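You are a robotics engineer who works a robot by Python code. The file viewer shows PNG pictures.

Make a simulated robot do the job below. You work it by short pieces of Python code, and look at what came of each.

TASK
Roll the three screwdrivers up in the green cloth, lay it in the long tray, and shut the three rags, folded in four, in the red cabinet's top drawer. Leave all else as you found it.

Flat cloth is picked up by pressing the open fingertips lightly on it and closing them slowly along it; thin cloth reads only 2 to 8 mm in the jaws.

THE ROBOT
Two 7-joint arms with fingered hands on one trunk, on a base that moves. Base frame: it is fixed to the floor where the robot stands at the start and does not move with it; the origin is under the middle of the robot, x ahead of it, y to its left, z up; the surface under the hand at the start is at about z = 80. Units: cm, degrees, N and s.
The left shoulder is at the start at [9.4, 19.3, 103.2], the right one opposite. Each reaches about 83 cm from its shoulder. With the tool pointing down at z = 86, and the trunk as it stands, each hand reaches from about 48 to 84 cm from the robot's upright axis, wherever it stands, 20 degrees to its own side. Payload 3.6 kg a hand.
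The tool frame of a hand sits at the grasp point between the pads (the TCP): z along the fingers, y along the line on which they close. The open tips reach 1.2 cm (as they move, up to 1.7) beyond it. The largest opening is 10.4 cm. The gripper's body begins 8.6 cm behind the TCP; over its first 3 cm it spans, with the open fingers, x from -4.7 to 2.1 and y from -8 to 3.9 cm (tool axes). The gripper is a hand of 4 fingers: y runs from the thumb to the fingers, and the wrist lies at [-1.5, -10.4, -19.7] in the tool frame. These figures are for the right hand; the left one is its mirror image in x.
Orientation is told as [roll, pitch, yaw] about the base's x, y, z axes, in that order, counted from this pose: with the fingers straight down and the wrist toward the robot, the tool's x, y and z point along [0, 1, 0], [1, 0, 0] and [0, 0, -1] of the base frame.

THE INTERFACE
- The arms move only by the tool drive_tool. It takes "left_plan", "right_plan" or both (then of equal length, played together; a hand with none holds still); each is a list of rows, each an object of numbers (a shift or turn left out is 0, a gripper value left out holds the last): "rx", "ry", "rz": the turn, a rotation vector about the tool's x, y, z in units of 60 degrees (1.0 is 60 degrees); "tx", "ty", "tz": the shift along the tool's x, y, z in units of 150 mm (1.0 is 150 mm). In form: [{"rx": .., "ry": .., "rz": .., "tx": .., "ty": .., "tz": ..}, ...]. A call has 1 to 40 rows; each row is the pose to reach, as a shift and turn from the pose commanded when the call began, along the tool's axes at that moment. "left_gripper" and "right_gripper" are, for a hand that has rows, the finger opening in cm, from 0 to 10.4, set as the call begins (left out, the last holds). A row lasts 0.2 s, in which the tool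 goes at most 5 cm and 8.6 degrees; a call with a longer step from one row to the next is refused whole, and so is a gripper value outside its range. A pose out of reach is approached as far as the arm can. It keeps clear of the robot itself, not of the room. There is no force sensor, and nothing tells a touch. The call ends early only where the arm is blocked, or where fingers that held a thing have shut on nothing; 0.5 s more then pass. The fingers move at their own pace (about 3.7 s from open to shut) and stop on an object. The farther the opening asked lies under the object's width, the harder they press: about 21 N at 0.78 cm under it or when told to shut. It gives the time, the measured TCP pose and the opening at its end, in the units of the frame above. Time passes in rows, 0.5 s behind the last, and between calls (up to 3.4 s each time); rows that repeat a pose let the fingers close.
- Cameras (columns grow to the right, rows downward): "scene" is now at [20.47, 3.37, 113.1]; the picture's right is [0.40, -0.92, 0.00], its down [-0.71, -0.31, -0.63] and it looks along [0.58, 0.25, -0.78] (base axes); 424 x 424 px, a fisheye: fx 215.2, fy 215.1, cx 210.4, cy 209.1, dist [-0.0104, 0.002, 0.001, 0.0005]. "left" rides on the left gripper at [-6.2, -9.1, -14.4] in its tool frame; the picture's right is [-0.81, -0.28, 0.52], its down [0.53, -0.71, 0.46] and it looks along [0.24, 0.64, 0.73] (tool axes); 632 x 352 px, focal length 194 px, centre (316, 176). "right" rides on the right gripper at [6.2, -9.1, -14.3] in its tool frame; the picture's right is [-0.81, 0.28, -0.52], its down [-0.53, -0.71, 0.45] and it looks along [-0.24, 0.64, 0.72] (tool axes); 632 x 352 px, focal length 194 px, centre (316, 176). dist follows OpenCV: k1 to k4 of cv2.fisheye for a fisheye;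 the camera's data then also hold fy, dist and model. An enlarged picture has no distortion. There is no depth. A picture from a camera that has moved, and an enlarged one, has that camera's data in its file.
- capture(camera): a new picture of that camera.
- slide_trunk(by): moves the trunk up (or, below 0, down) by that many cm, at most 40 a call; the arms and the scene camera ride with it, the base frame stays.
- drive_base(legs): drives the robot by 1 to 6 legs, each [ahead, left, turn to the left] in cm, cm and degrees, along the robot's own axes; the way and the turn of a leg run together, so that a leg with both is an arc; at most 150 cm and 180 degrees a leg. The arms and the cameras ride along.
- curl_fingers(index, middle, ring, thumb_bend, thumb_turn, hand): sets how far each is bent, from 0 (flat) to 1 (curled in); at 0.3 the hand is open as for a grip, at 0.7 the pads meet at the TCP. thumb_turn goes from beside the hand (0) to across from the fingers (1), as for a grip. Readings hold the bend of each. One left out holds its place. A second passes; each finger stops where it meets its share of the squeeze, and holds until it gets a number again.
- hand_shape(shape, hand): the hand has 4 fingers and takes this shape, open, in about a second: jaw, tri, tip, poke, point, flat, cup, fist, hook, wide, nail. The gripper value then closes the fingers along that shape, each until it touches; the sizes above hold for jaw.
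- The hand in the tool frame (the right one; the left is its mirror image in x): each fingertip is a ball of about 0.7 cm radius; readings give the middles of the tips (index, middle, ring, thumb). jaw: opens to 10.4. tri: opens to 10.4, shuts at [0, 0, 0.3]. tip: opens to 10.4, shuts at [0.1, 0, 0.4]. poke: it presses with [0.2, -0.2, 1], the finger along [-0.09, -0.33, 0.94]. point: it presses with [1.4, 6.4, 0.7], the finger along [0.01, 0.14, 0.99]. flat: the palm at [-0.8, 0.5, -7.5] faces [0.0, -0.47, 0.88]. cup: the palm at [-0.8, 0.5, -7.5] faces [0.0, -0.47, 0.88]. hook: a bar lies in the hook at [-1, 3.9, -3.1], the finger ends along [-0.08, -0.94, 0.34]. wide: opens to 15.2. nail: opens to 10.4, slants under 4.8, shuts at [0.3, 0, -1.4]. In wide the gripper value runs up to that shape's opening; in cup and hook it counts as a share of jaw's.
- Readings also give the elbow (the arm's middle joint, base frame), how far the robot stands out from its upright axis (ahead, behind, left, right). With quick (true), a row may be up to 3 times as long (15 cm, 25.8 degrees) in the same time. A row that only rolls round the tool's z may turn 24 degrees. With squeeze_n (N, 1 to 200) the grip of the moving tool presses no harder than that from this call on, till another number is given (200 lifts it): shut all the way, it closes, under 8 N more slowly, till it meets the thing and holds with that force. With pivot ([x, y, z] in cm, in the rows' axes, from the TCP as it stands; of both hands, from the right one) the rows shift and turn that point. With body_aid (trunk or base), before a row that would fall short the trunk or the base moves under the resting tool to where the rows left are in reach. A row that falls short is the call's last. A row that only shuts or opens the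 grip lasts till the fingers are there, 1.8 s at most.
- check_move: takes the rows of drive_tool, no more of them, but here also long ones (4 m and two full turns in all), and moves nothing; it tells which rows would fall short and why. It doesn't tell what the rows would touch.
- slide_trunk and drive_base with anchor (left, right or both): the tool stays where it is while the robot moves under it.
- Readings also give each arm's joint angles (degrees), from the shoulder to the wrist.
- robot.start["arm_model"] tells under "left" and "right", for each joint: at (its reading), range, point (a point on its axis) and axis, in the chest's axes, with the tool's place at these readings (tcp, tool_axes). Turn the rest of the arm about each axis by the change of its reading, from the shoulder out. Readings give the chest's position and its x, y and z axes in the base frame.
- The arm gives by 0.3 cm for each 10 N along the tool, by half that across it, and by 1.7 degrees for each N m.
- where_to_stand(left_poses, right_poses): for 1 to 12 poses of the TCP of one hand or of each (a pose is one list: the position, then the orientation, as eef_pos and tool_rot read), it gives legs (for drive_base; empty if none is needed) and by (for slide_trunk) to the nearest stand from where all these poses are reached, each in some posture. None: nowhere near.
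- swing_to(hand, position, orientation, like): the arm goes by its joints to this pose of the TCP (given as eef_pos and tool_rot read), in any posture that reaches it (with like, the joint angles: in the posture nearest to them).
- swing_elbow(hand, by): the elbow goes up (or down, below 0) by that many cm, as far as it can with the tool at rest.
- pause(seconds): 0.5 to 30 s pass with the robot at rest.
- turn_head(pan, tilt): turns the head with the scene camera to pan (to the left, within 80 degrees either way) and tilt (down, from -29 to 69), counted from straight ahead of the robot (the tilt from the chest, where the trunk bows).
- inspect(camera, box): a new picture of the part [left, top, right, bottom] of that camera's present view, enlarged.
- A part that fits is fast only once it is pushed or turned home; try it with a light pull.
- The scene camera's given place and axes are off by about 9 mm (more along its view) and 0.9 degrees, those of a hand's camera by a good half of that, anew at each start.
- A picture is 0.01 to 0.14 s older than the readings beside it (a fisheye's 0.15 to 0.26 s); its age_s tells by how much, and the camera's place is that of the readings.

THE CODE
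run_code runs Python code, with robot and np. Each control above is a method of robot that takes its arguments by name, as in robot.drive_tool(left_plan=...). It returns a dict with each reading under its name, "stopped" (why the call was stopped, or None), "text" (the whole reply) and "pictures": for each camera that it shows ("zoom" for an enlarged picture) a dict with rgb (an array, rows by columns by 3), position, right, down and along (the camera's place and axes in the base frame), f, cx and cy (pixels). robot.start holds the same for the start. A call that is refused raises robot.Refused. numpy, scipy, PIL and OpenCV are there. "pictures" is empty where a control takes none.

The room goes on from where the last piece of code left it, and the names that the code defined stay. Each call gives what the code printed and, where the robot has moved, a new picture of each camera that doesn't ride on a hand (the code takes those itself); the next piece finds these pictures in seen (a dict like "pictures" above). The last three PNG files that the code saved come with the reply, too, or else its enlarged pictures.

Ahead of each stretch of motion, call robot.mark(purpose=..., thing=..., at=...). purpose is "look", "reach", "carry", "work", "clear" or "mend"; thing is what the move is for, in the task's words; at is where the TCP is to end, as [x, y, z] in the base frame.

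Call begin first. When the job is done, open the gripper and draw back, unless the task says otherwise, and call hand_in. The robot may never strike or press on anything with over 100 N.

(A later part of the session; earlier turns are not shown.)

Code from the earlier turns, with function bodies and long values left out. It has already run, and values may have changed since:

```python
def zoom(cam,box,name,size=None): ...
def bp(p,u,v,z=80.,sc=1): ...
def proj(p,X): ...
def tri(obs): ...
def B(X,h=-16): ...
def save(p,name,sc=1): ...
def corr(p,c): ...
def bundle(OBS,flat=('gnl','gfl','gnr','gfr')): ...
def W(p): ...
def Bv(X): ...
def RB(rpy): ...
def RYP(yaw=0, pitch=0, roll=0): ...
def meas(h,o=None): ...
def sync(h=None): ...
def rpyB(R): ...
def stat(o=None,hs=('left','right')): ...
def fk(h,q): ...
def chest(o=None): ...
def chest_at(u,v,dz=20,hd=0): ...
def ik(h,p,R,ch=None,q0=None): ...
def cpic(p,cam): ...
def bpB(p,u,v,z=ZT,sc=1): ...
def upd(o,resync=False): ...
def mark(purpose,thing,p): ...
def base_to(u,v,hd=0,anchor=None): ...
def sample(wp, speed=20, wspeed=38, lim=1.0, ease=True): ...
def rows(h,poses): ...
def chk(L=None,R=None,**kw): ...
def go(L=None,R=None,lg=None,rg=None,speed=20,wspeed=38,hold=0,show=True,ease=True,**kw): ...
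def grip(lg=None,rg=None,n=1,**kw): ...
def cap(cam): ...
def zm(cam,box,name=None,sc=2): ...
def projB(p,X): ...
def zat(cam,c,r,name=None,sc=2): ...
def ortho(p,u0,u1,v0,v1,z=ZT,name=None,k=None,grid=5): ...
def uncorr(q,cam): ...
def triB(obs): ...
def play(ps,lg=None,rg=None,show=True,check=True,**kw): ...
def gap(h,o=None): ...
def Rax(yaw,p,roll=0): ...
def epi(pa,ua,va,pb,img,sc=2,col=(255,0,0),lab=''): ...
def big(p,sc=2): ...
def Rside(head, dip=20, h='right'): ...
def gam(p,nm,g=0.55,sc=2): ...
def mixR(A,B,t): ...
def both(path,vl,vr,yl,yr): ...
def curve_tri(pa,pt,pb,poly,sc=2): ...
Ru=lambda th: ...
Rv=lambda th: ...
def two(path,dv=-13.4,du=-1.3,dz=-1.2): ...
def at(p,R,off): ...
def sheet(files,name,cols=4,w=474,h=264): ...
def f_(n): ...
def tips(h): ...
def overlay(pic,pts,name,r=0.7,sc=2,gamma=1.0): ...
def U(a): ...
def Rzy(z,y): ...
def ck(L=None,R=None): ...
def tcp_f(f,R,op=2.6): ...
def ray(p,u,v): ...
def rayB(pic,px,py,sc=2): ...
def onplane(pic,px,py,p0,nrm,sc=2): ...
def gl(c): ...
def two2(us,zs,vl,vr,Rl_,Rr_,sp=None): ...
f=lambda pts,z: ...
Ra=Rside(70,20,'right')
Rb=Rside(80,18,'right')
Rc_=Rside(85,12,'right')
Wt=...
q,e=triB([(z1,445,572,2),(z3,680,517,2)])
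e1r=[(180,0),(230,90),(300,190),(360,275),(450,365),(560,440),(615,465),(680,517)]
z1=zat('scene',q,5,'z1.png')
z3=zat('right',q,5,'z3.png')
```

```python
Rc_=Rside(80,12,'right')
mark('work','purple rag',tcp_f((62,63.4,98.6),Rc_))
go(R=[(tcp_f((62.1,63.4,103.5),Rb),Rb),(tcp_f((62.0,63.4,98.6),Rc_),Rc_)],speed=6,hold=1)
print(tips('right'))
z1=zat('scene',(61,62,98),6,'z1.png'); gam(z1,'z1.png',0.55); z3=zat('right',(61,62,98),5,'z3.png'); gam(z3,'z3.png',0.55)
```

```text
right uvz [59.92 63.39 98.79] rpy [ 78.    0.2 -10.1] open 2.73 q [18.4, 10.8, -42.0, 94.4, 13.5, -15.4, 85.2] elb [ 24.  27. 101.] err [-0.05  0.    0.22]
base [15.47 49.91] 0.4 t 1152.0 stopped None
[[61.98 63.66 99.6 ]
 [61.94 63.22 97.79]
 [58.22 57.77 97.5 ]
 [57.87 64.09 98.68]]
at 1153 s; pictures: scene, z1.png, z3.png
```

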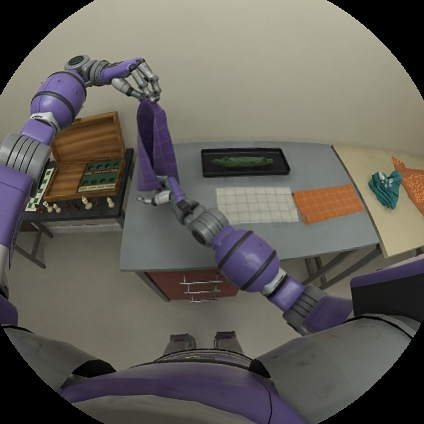

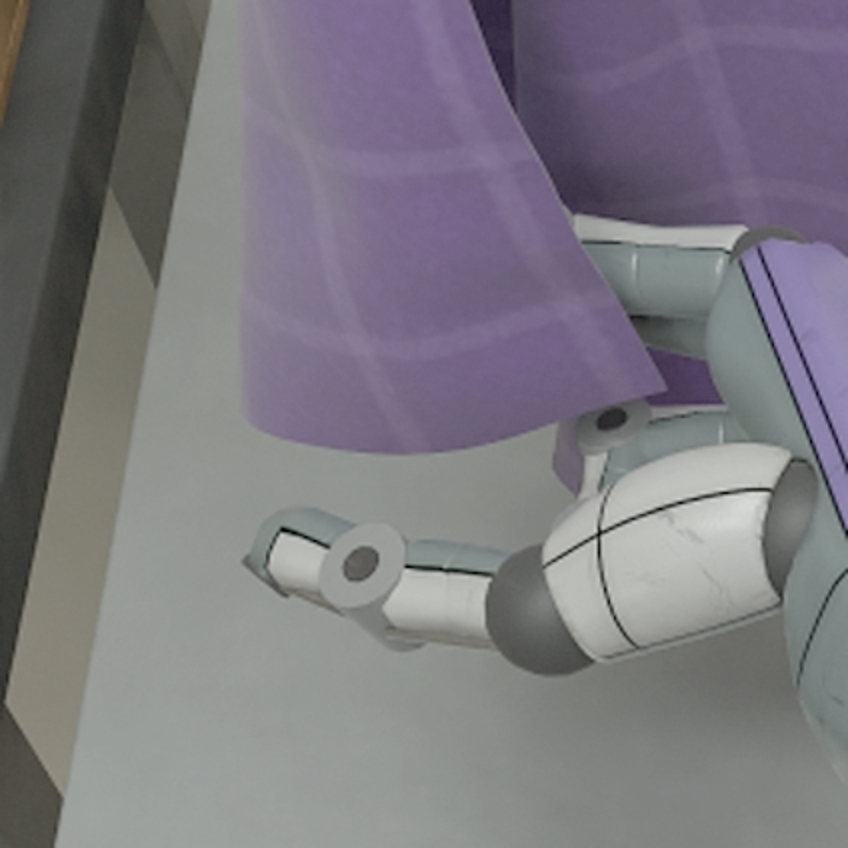

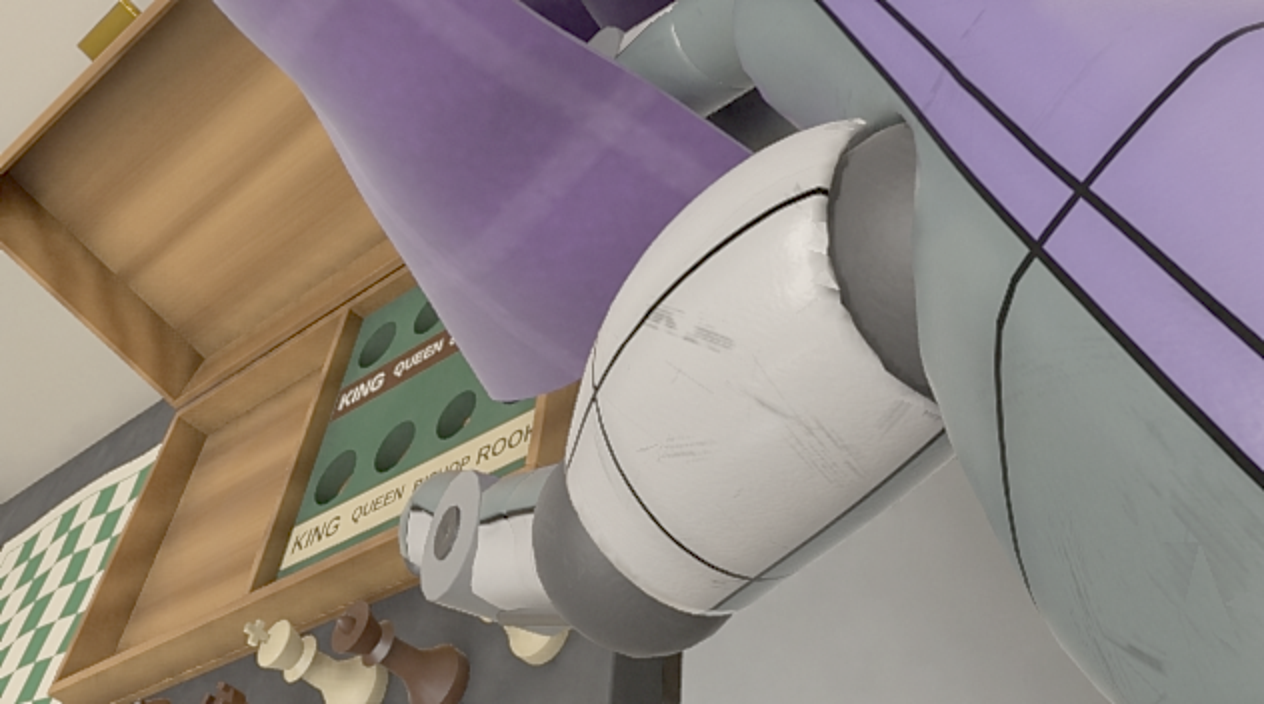

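```python
stat()
```

```text
left uvz [ 65.87  56.93 123.06] rpy [   0.2  -41.4 -108.5] open 0.0 q [82.8, 19.0, -41.7, 38.2, 127.5, -103.3, -78.8] elb [ 45.  78. 126.] err [-0.13 -0.07  0.06]
right uvz [59.92 63.39 98.79] rpy [ 78.    0.2 -10.1] open 2.73 q [18.4, 10.8, -42.0, 94.4, 13.5, -15.4, 85.2] elb [ 24.  27. 101.] err [-0.05  0.    0.22]
base [15.47 49.91] 0.4 t 1152.0 stopped None
at 1153 s; pictures: none, as the robot has not moved
```

```python
ps=cap('scene'); save(ps,'s.png',2)
z1=zat('scene',(61,60,100),9,'z1.png')
pr=cap('right'); save(pr,'r.png',2)
print(tips('right').round(1))
```

```text
[[62.  63.7 99.6]
 [61.9 63.2 97.8]
 [58.2 57.8 97.5]
 [57.9 64.1 98.7]]
at 1153 s; pictures: s.png, z1.png, r.png
```

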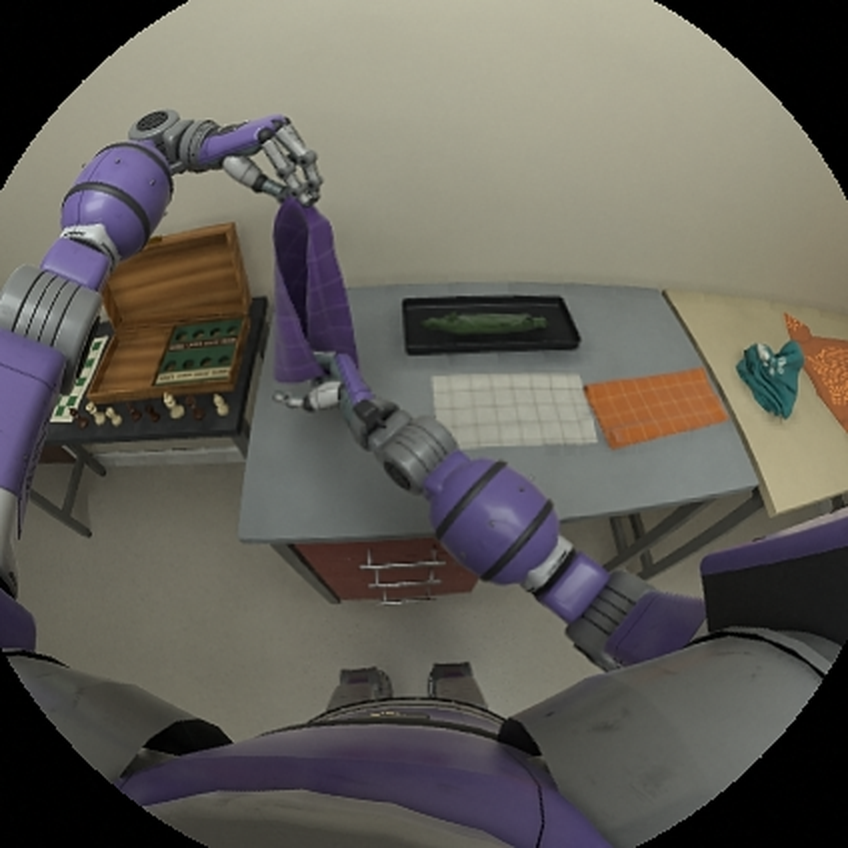

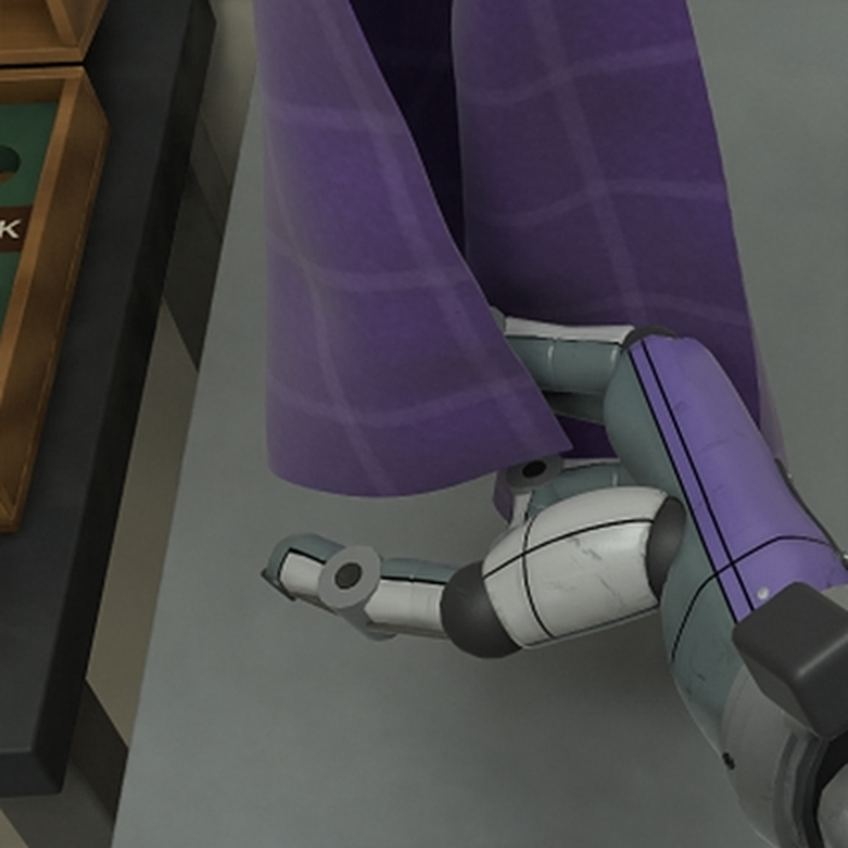

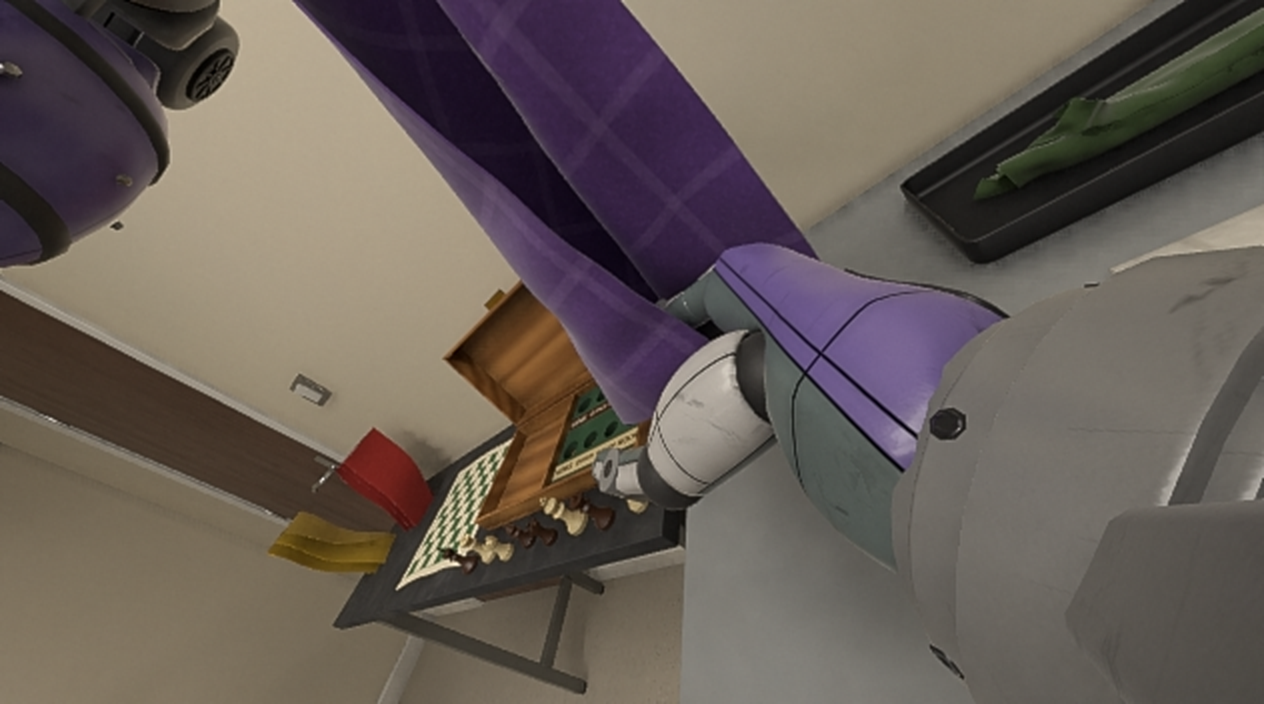

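```python
for u in (59,60,61,62): print(u,onplane(z1,572,448,(u,58,98),(1,0,0)).round(1), onplane(z1,497,315,(u,58,98),(1,0,0)).round(1), onplane(z1,385,496,(u,58,98),(1,0,0)).round(1))
overlay(z1,tips('right'),'o1.png',r=4)
pl=cap('left'); save(pl,'l.png',2)
z3=zm('right',[250,110,400,260],'z3.png',2)
```

```text
59 [ 59.   57.6 101.1] [ 59.   58.4 105.6] [59.  62.2 99.7]
60 [ 60.   57.8 100. ] [ 60.   58.7 104.6] [60.  62.6 98.5]
61 [61.  58.1 98.8] [ 61.   59.  103.6] [61.  63.  97.3]
62 [62.  58.3 97.7] [ 62.   59.2 102.5] [62.  63.4 96.1]
at 1153 s; pictures: o1.png, l.png, z3.png
```

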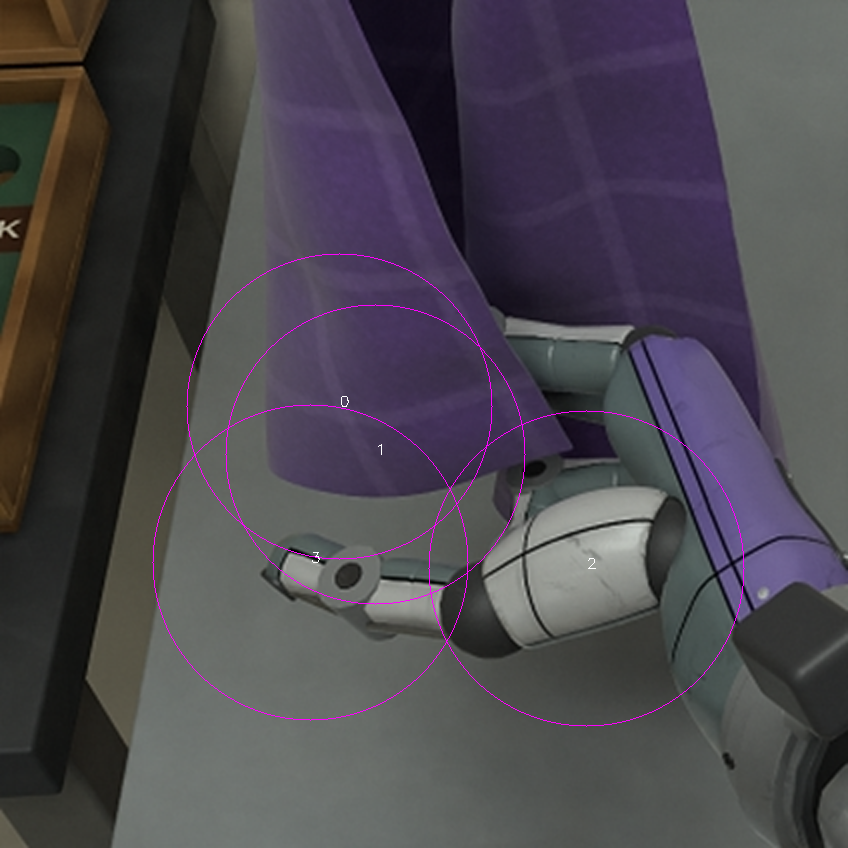

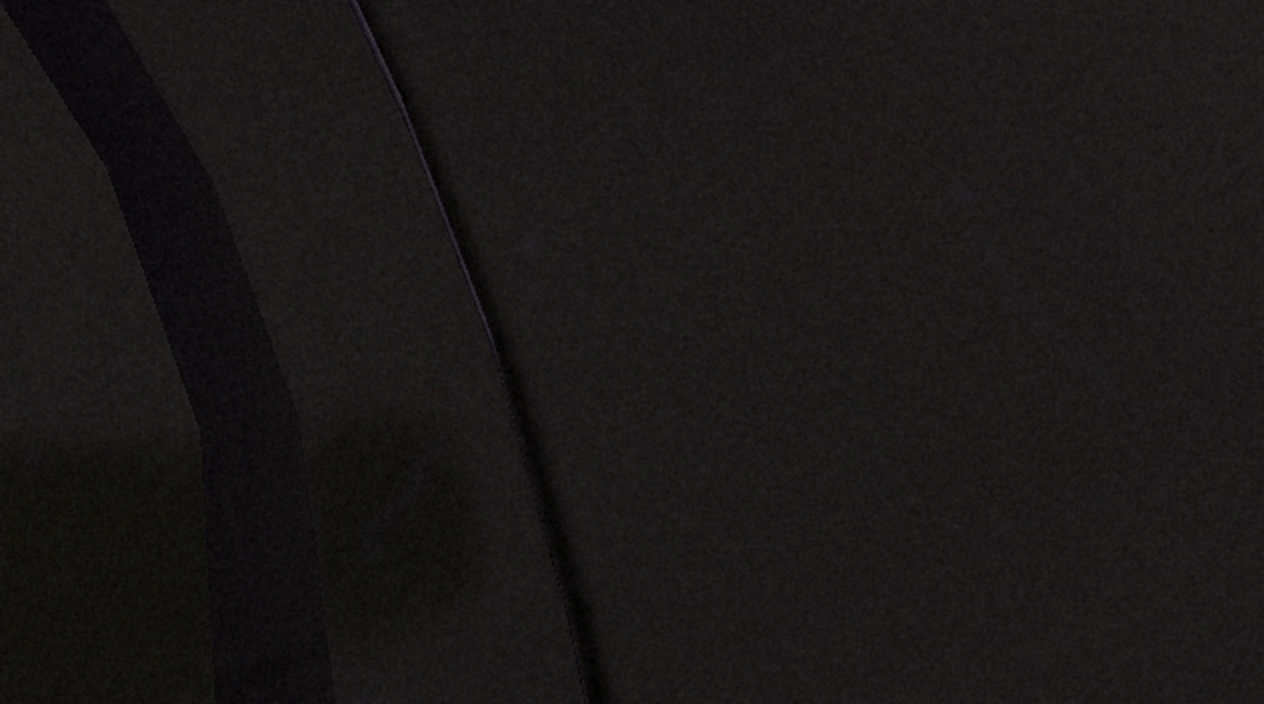

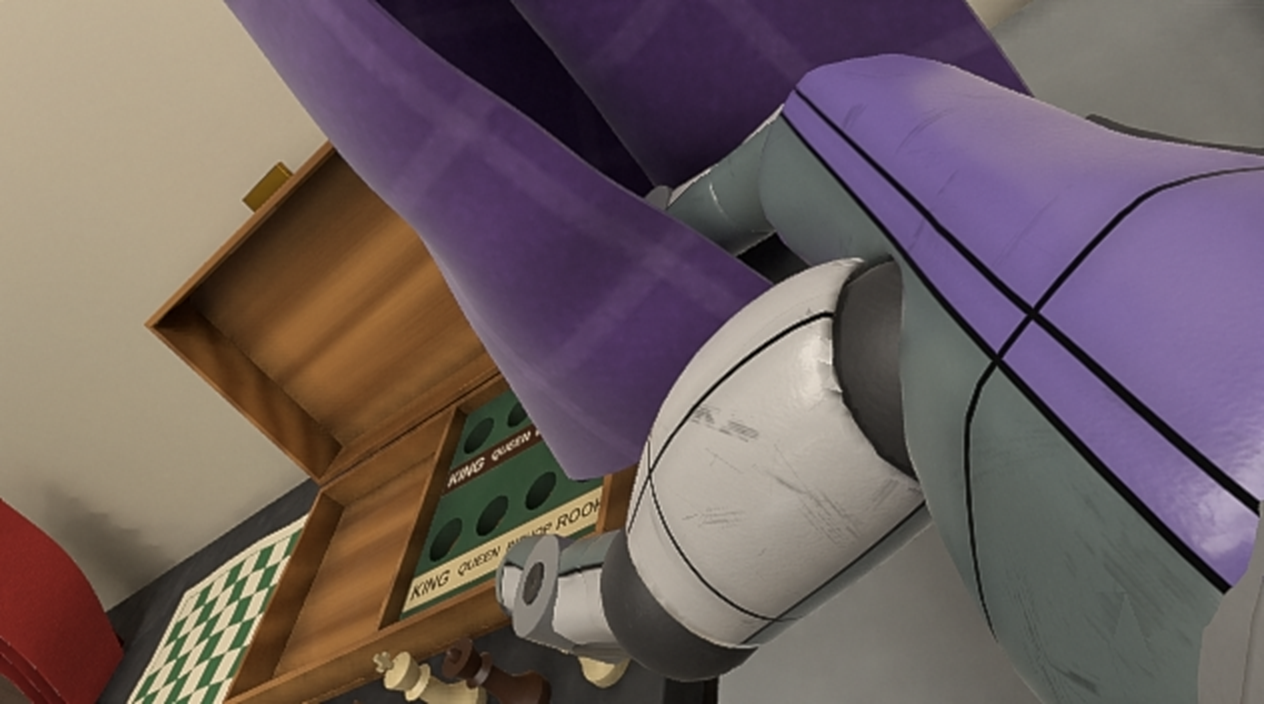

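```python
gam(z1,'g1.png',0.6); gam(z3,'g3.png',0.6)
for a,b in (((465,405),(665,275)),((415,280),(465,135)),((335,412),(540,370))):
    X,e=triB([(z1,*a,2),(z3,*b,2)]); print(X.round(1),e)
```

```text
[ 61.4  60.1 100.5] [0.4, 0.4]
[ 60.9  60.3 105.1] [0.21, 0.21]
[ 61.3  63.4 100.4] [0.15, 0.15]
at 1153 s; pictures: g1.png, g3.png
```

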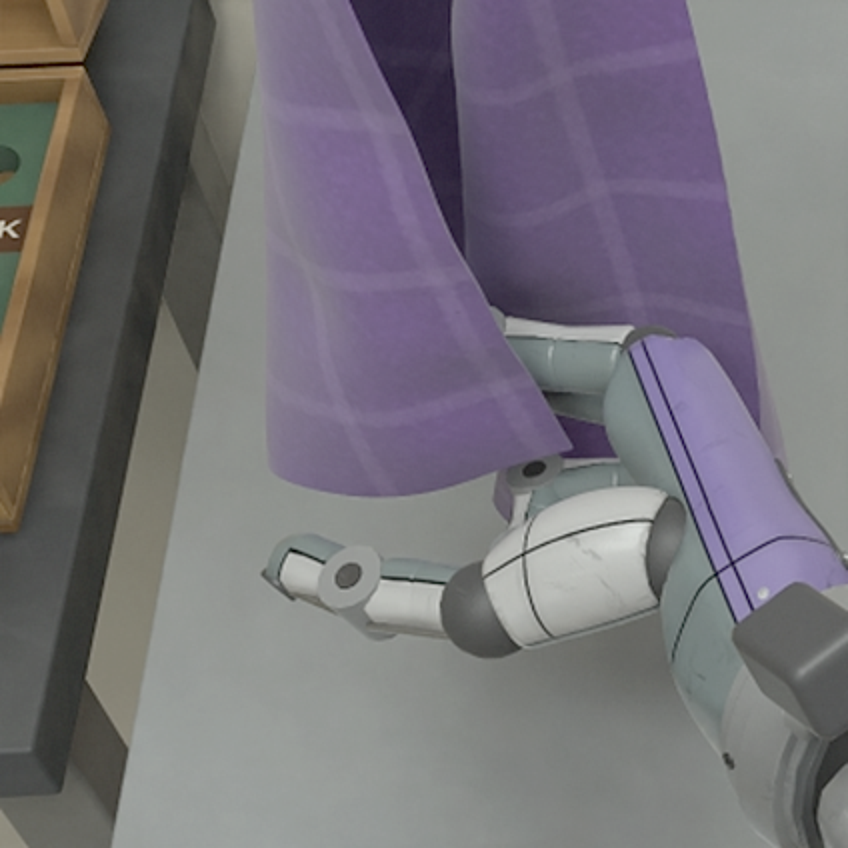

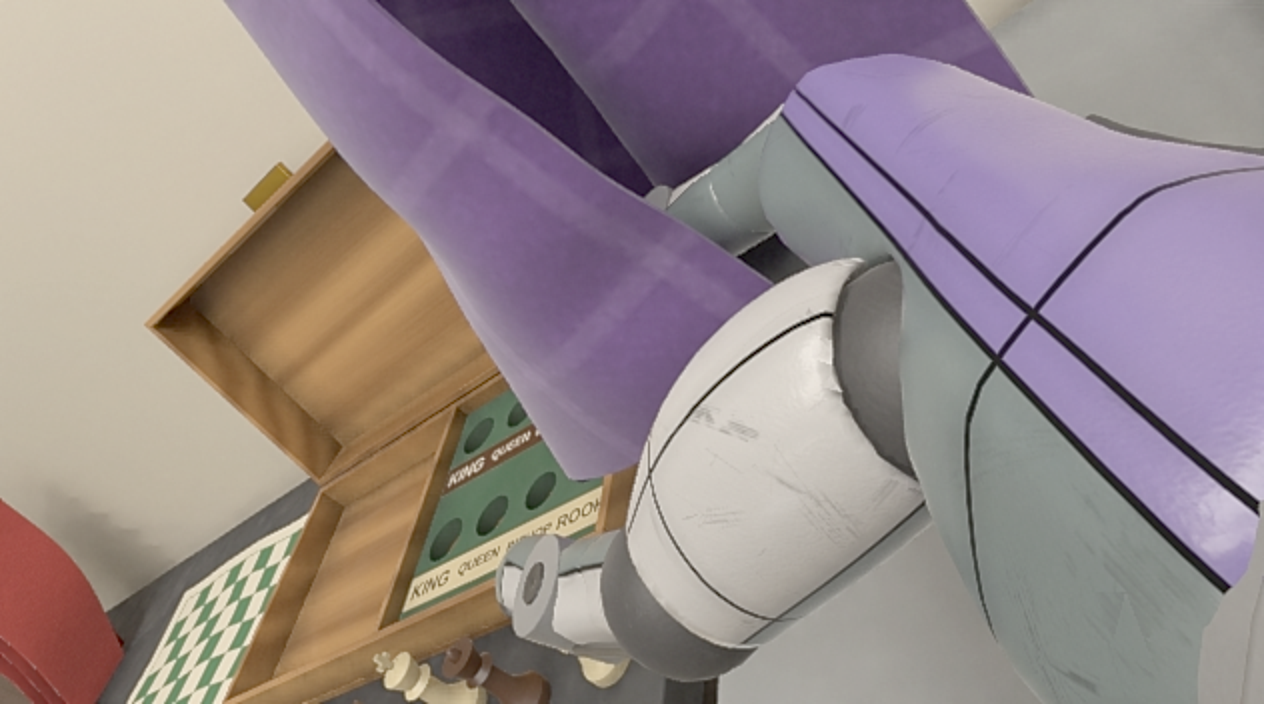

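```python
p=tcp_f((62.2,60.3,99.7),Rc_); print(p)
mark('reach','purple rag',p)
go(R=[(p,Rc_)],speed=8)
z1=zat('scene',(61,60,100),9,'z1.png'); z3=zm('right',[250,110,400,260],'z3.png',2); print(tips('right').round(1))
```

```text
[60.17 60.29 99.67]
right uvz [60.17 60.28 99.85] rpy [ 77.9   0.2 -10.1] open 2.73 q [18.8, 16.3, -41.6, 98.7, 17.1, -16.5, 86.1] elb [ 25.  24. 102.] err [-0.   -0.01  0.18]
base [15.47 49.91] 0.4 t 1154.1 stopped None
[[ 62.2  60.5 100.7]
 [ 62.2  60.1  98.9]
 [ 58.5  54.7  98.6]
 [ 58.1  61.   99.7]]
at 1155 s; pictures: scene, z1.png, z3.png
```

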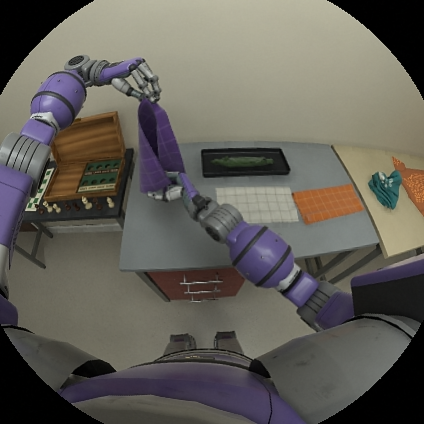

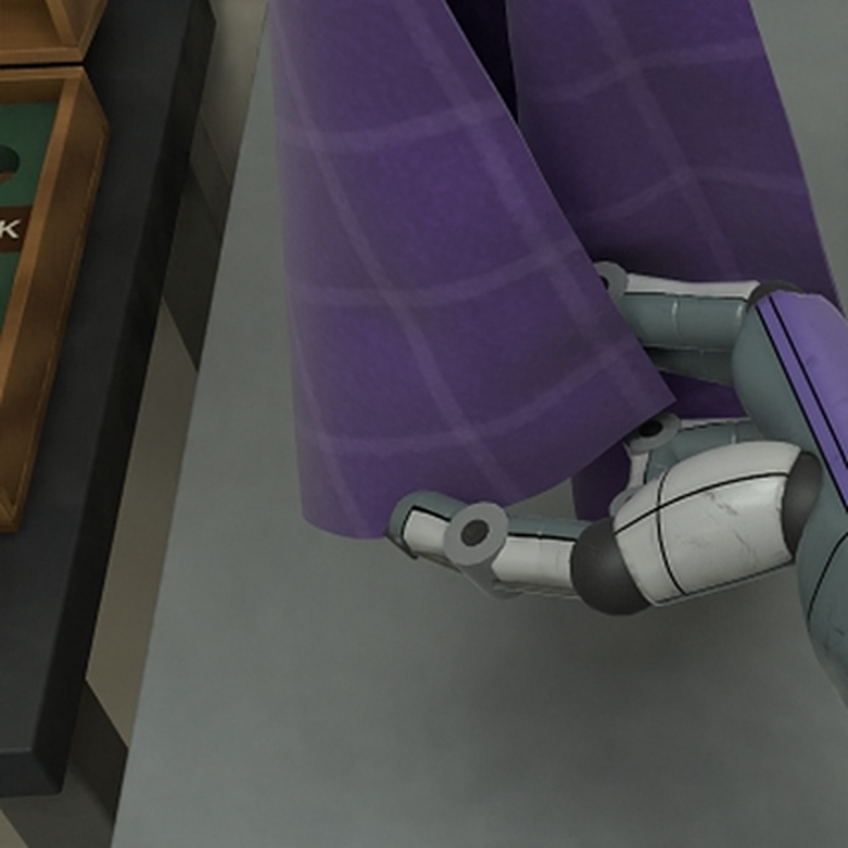

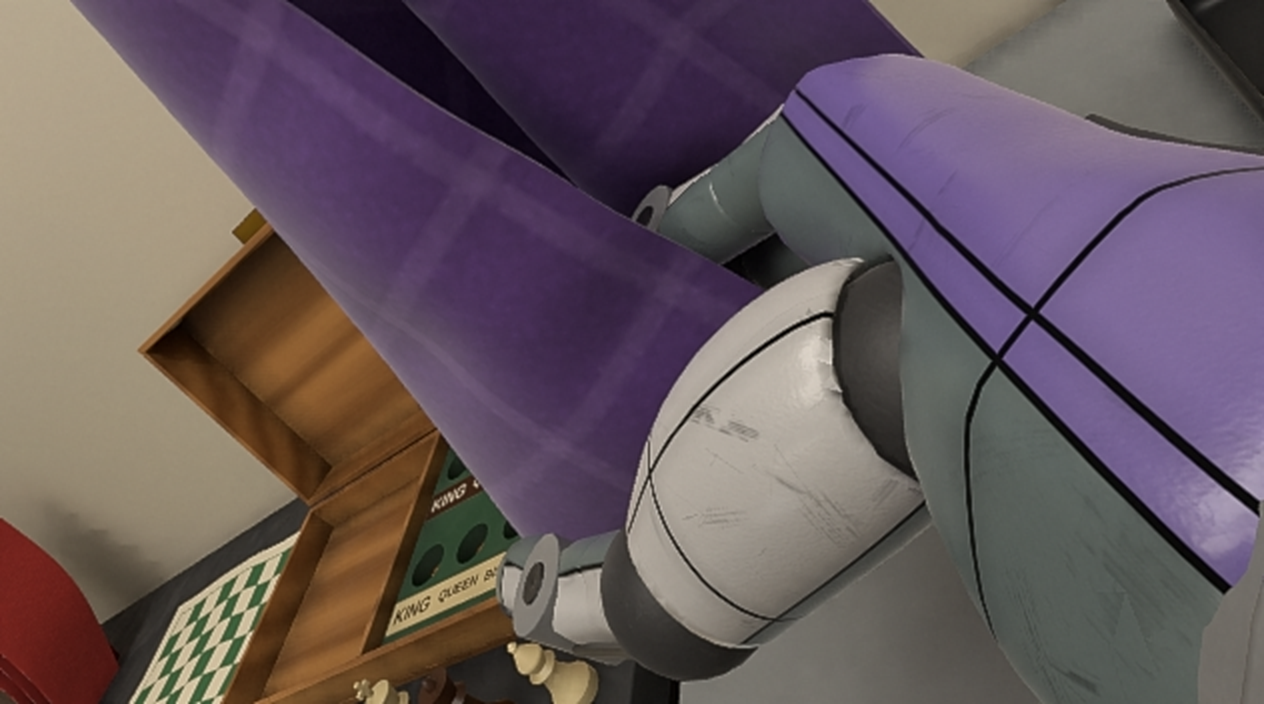

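```python
p=tcp_f((64.4,60.3,99.7),Rc_); print(p)
mark('reach','purple rag',p)
go(R=[(p,Rc_)],speed=8)
z1=zat('scene',(61,60,100),9,'z1.png'); z3=zm('right',[250,110,400,260],'z3.png',2); print(tips('right').round(1))
```

```text
[62.37 60.29 99.67]
right uvz [62.29 60.31 99.85] rpy [ 77.9   0.2 -10.1] open 2.73 q [23.0, 16.3, -42.9, 94.4, 19.6, -15.0, 86.1] elb [ 27.  24. 103.] err [-0.08  0.02  0.18]
base [15.47 49.91] 0.4 t 1156.5 stopped None
[[ 64.4  60.6 100.7]
 [ 64.3  60.1  98.9]
 [ 60.6  54.7  98.6]
 [ 60.2  61.   99.7]]
at 1157 s; pictures: scene, z1.png, z3.png
```

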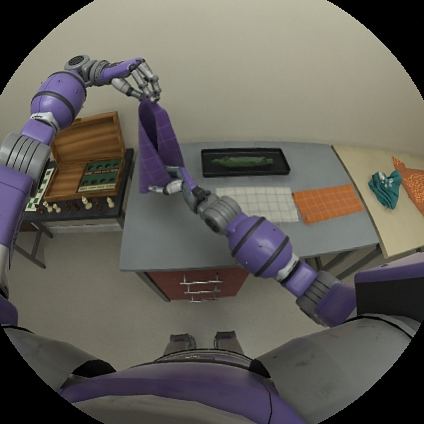

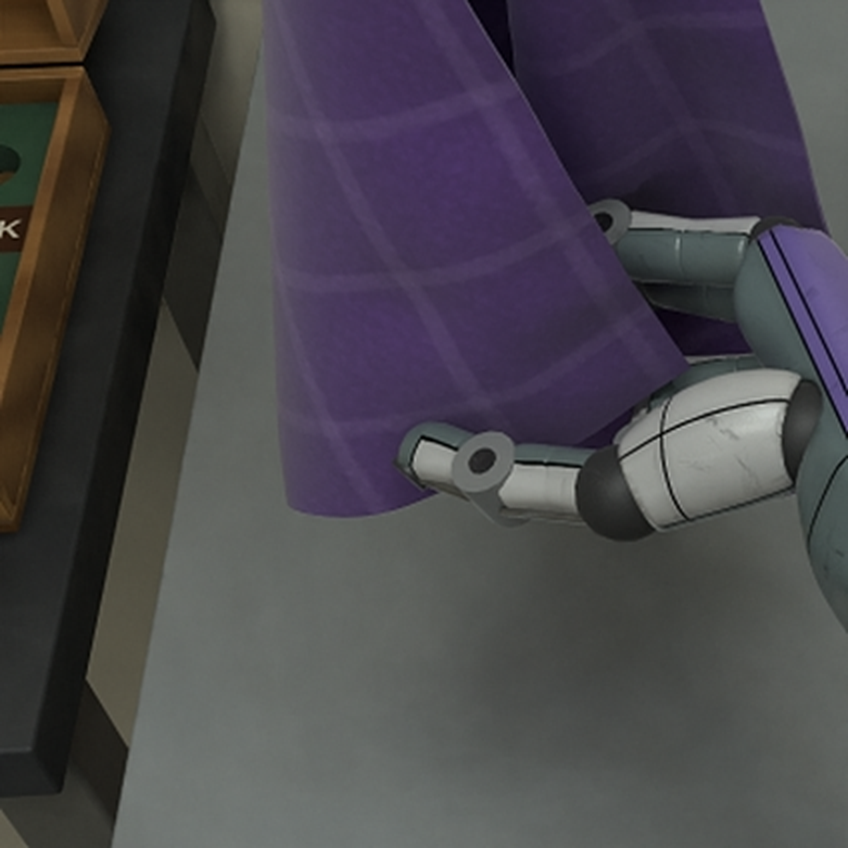

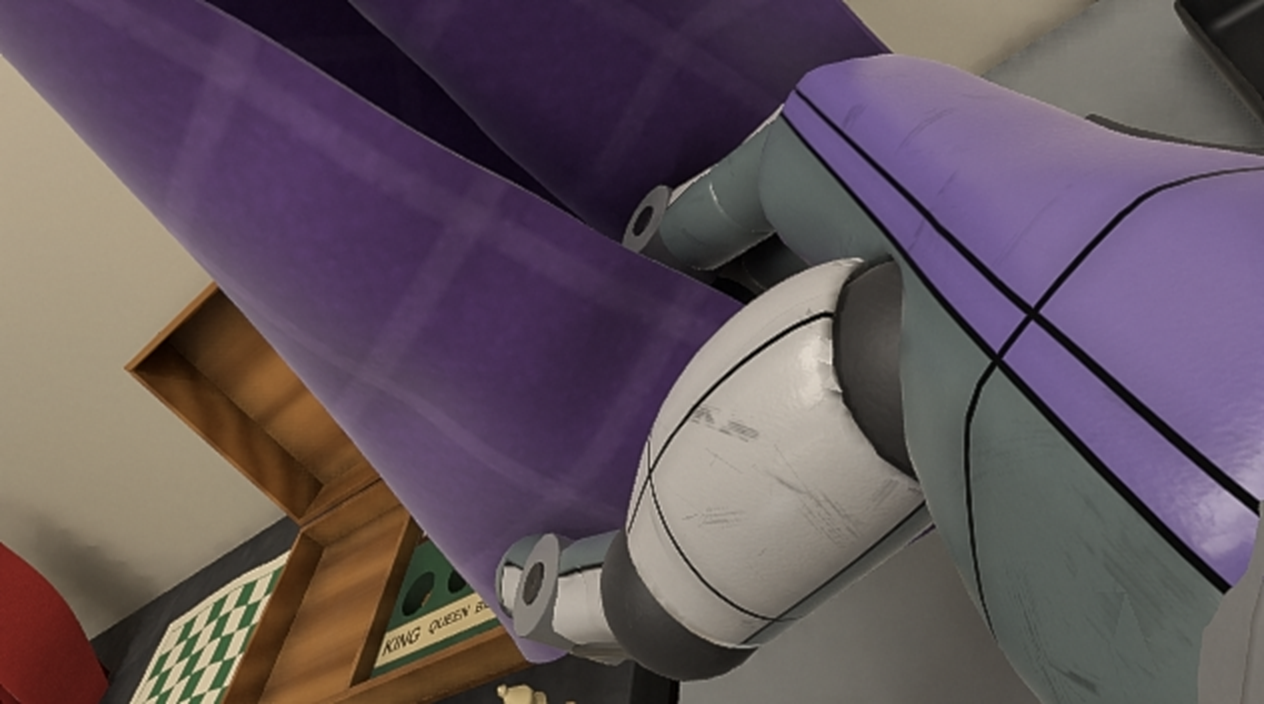

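```python
for a,b in (((625,318),(680,325)),((565,232),(470,220)),((470,405),(555,497)),((410,285),(360,385))):
    X,e=triB([(z1,*a,2),(z3,*b,2)]); print(X.round(1),e)
for u in (61,62,63): print(onplane(z1,690,362,(u,0,0),(1,0,0)).round(1))
```

```text
[ 62.8  56.5 101.4] [0.04, 0.04]
[ 61.7  57.1 105.5] [0.06, 0.06]
[ 61.2  60.2 100.4] [0.05, 0.05]
[ 61.   60.7 104.7] [0.01, 0.01]
[ 61.   54.8 101.7]
[ 62.   55.  100.6]
[63.  55.1 99.6]
at 1157 s; pictures: none, as the robot has not moved
```

```python
p=tcp_f((64.5,57.4,100.7),Rc_); print(p)
mark('reach','purple rag',p)
go(R=[(p,Rc_)],speed=8)
z1=zat('scene',(61,58,100),9,'z1.png'); z3=zm('right',[250,110,400,260],'z3.png',2); print(tips('right').round(1))
```

```text
[ 62.47  57.39 100.67]
right uvz [ 62.42  57.45 100.92] rpy [ 77.9   0.2 -10.1] open 2.73 q [23.5, 21.6, -42.7, 98.0, 23.0, -15.4, 86.9] elb [ 27.  21. 103.] err [-0.04  0.06  0.25]
base [15.47 49.91] 0.4 t 1158.7 stopped None
[[ 64.5  57.7 101.7]
 [ 64.4  57.3  99.9]
 [ 60.7  51.8  99.6]
 [ 60.4  58.2 100.8]]
at 1160 s; pictures: scene, z1.png, z3.png
```

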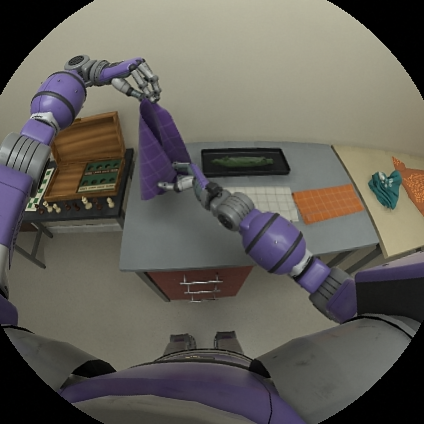

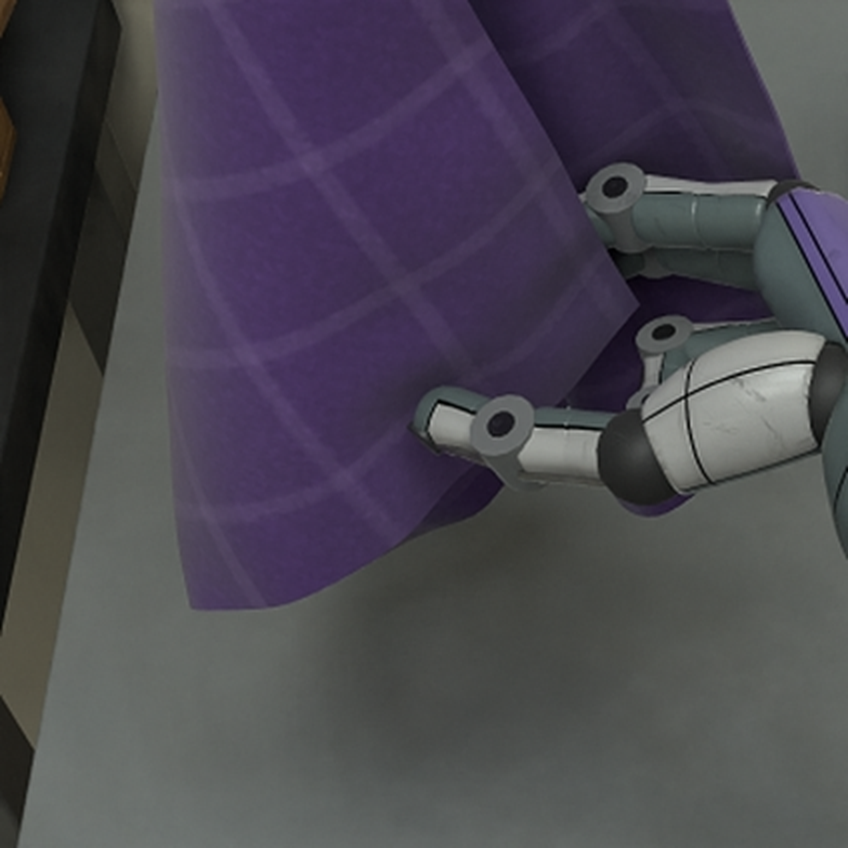

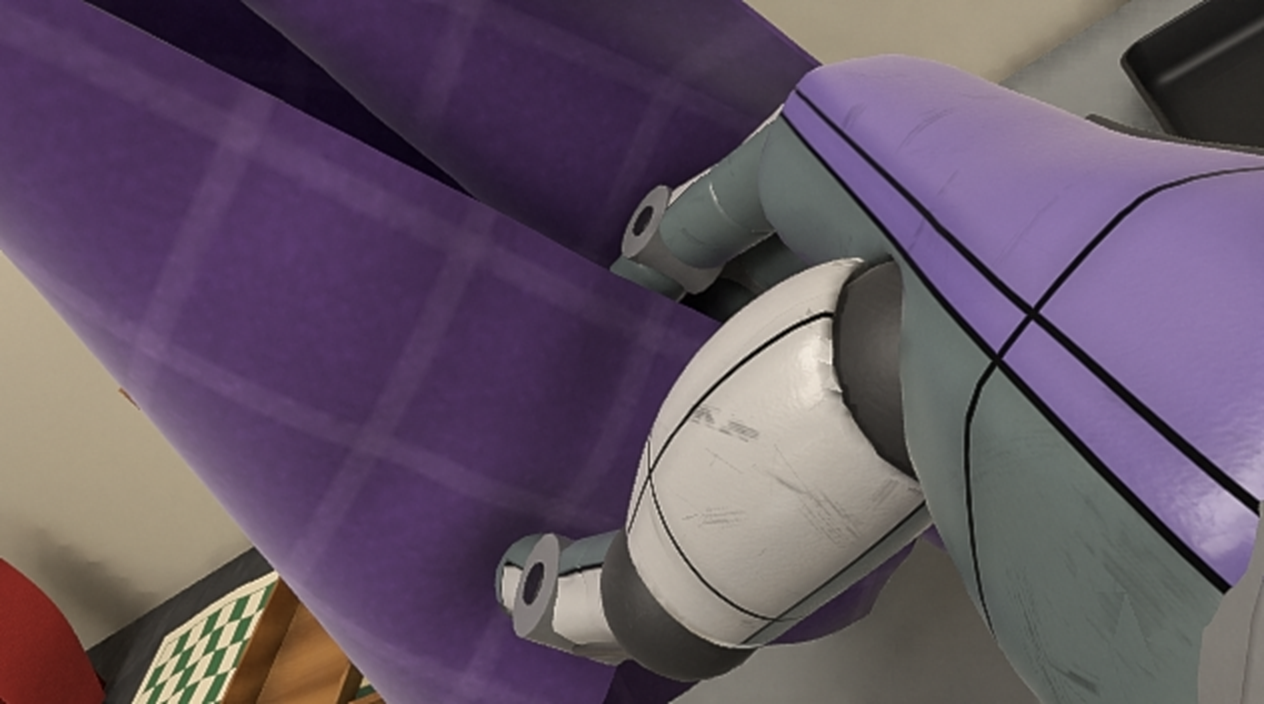

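```python
for a,b in (((585,265),(650,345)),((540,205),(470,245)),((405,290),(365,455)),((475,380),(565,510)),((315,160),(150,345)),((470,60),(240,135))):
    X,e=triB([(z1,*a,2),(z3,*b,2)]); print(X.round(1),e)
for u in (62,63,64,65): print(onplane(z1,640,305,(u,0,0),(1,0,0)).round(1))
print(meas('right')[0], meas('left')[0])
```

```text
[ 64.1  55.1 101.8] [0.16, 0.16]
[ 62.5  55.3 105.9] [0.27, 0.27]
[ 60.6  58.6 104.8] [0.04, 0.04]
[ 61.6  57.8 100.9] [0.04, 0.04]
[ 60.8  59.7 108.6] [0.03, 0.03]
[ 62.5  56.4 109.8] [0.02, 0.02]
[ 62.   53.6 102.7]
[ 63.   53.7 101.7]
[ 64.   53.8 100.6]
[65.  54.  99.6]
[ 62.42  57.45 100.92] [ 65.86  56.92 123.06]
at 1160 s; pictures: none, as the robot has not moved
```

```python
p=tcp_f((65.3,55.7,101.0),Rc_); print(p)
mark('reach','purple rag',p)
go(R=[(p,Rc_)],speed=8)
z1=zat('scene',(61,58,100),9,'z1.png'); z3=zm('right',[250,110,400,260],'z3.png',2); print(tips('right').round(1))
```

```text
[ 63.27  55.69 100.97]
right uvz [ 63.15  55.7  101.17] rpy [ 77.9   0.2 -10.1] open 2.73 q [25.2, 24.8, -43.6, 97.8, 26.0, -13.9, 87.4] elb [ 27.  19. 104.] err [-0.11  0.01  0.2 ]
base [15.47 49.91] 0.4 t 1161.4 stopped None
[[ 65.2  56.  102. ]
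 [ 65.2  55.5 100.2]
 [ 61.5  50.1  99.9]
 [ 61.1  56.4 101.1]]
at 1162 s; pictures: scene, z1.png, z3.png
```

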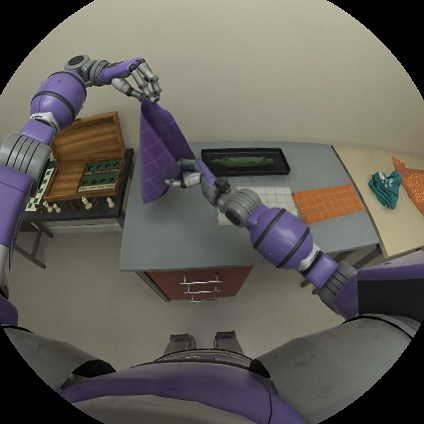

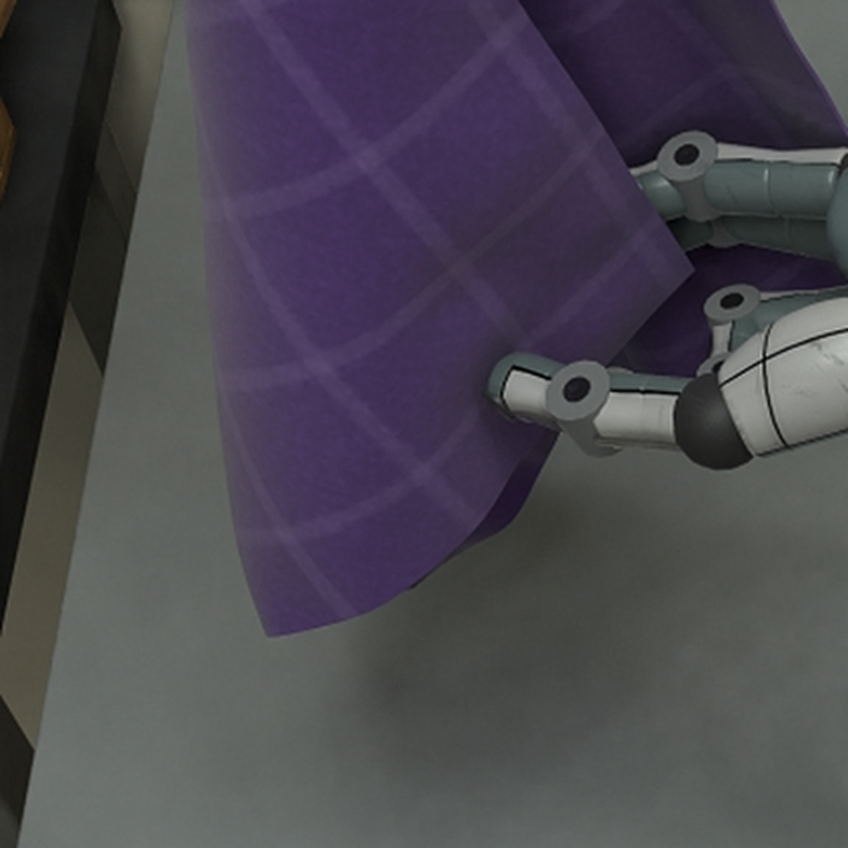

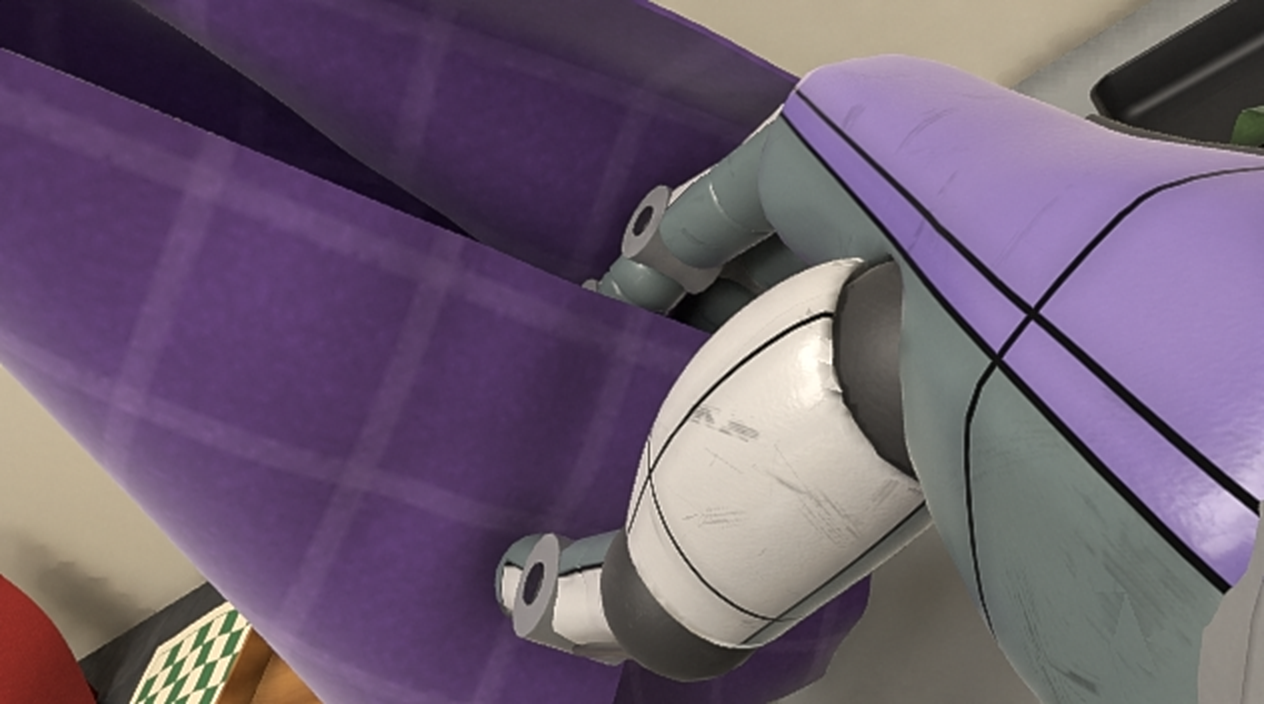

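```python
mark('reach','purple rag',p)
grip(rg=0,n=2,squeeze_n=20)
z1=zat('scene',(61,58,100),9,'z1.png'); z3=zm('right',[250,110,400,260],'z3.png',2); print(tips('right').round(1), gap('right'))
```

```text
right uvz [ 63.16  55.7  101.18] rpy [ 77.9   0.2 -10.1] open 0.0 q [25.2, 24.8, -43.6, 97.8, 26.0, -13.9, 87.4] elb [ 27.  19. 104.] err [-0.1   0.01  0.21]
base [15.47 49.91] 0.4 t 1165.1 stopped None
[[ 63.3  56.2 102. ]
 [ 63.5  55.9 100.3]
 [ 61.3  49.2 100. ]
 [ 62.5  56.1 101. ]] [0.72 0.96]
at 1166 s; pictures: scene, z1.png, z3.png
```

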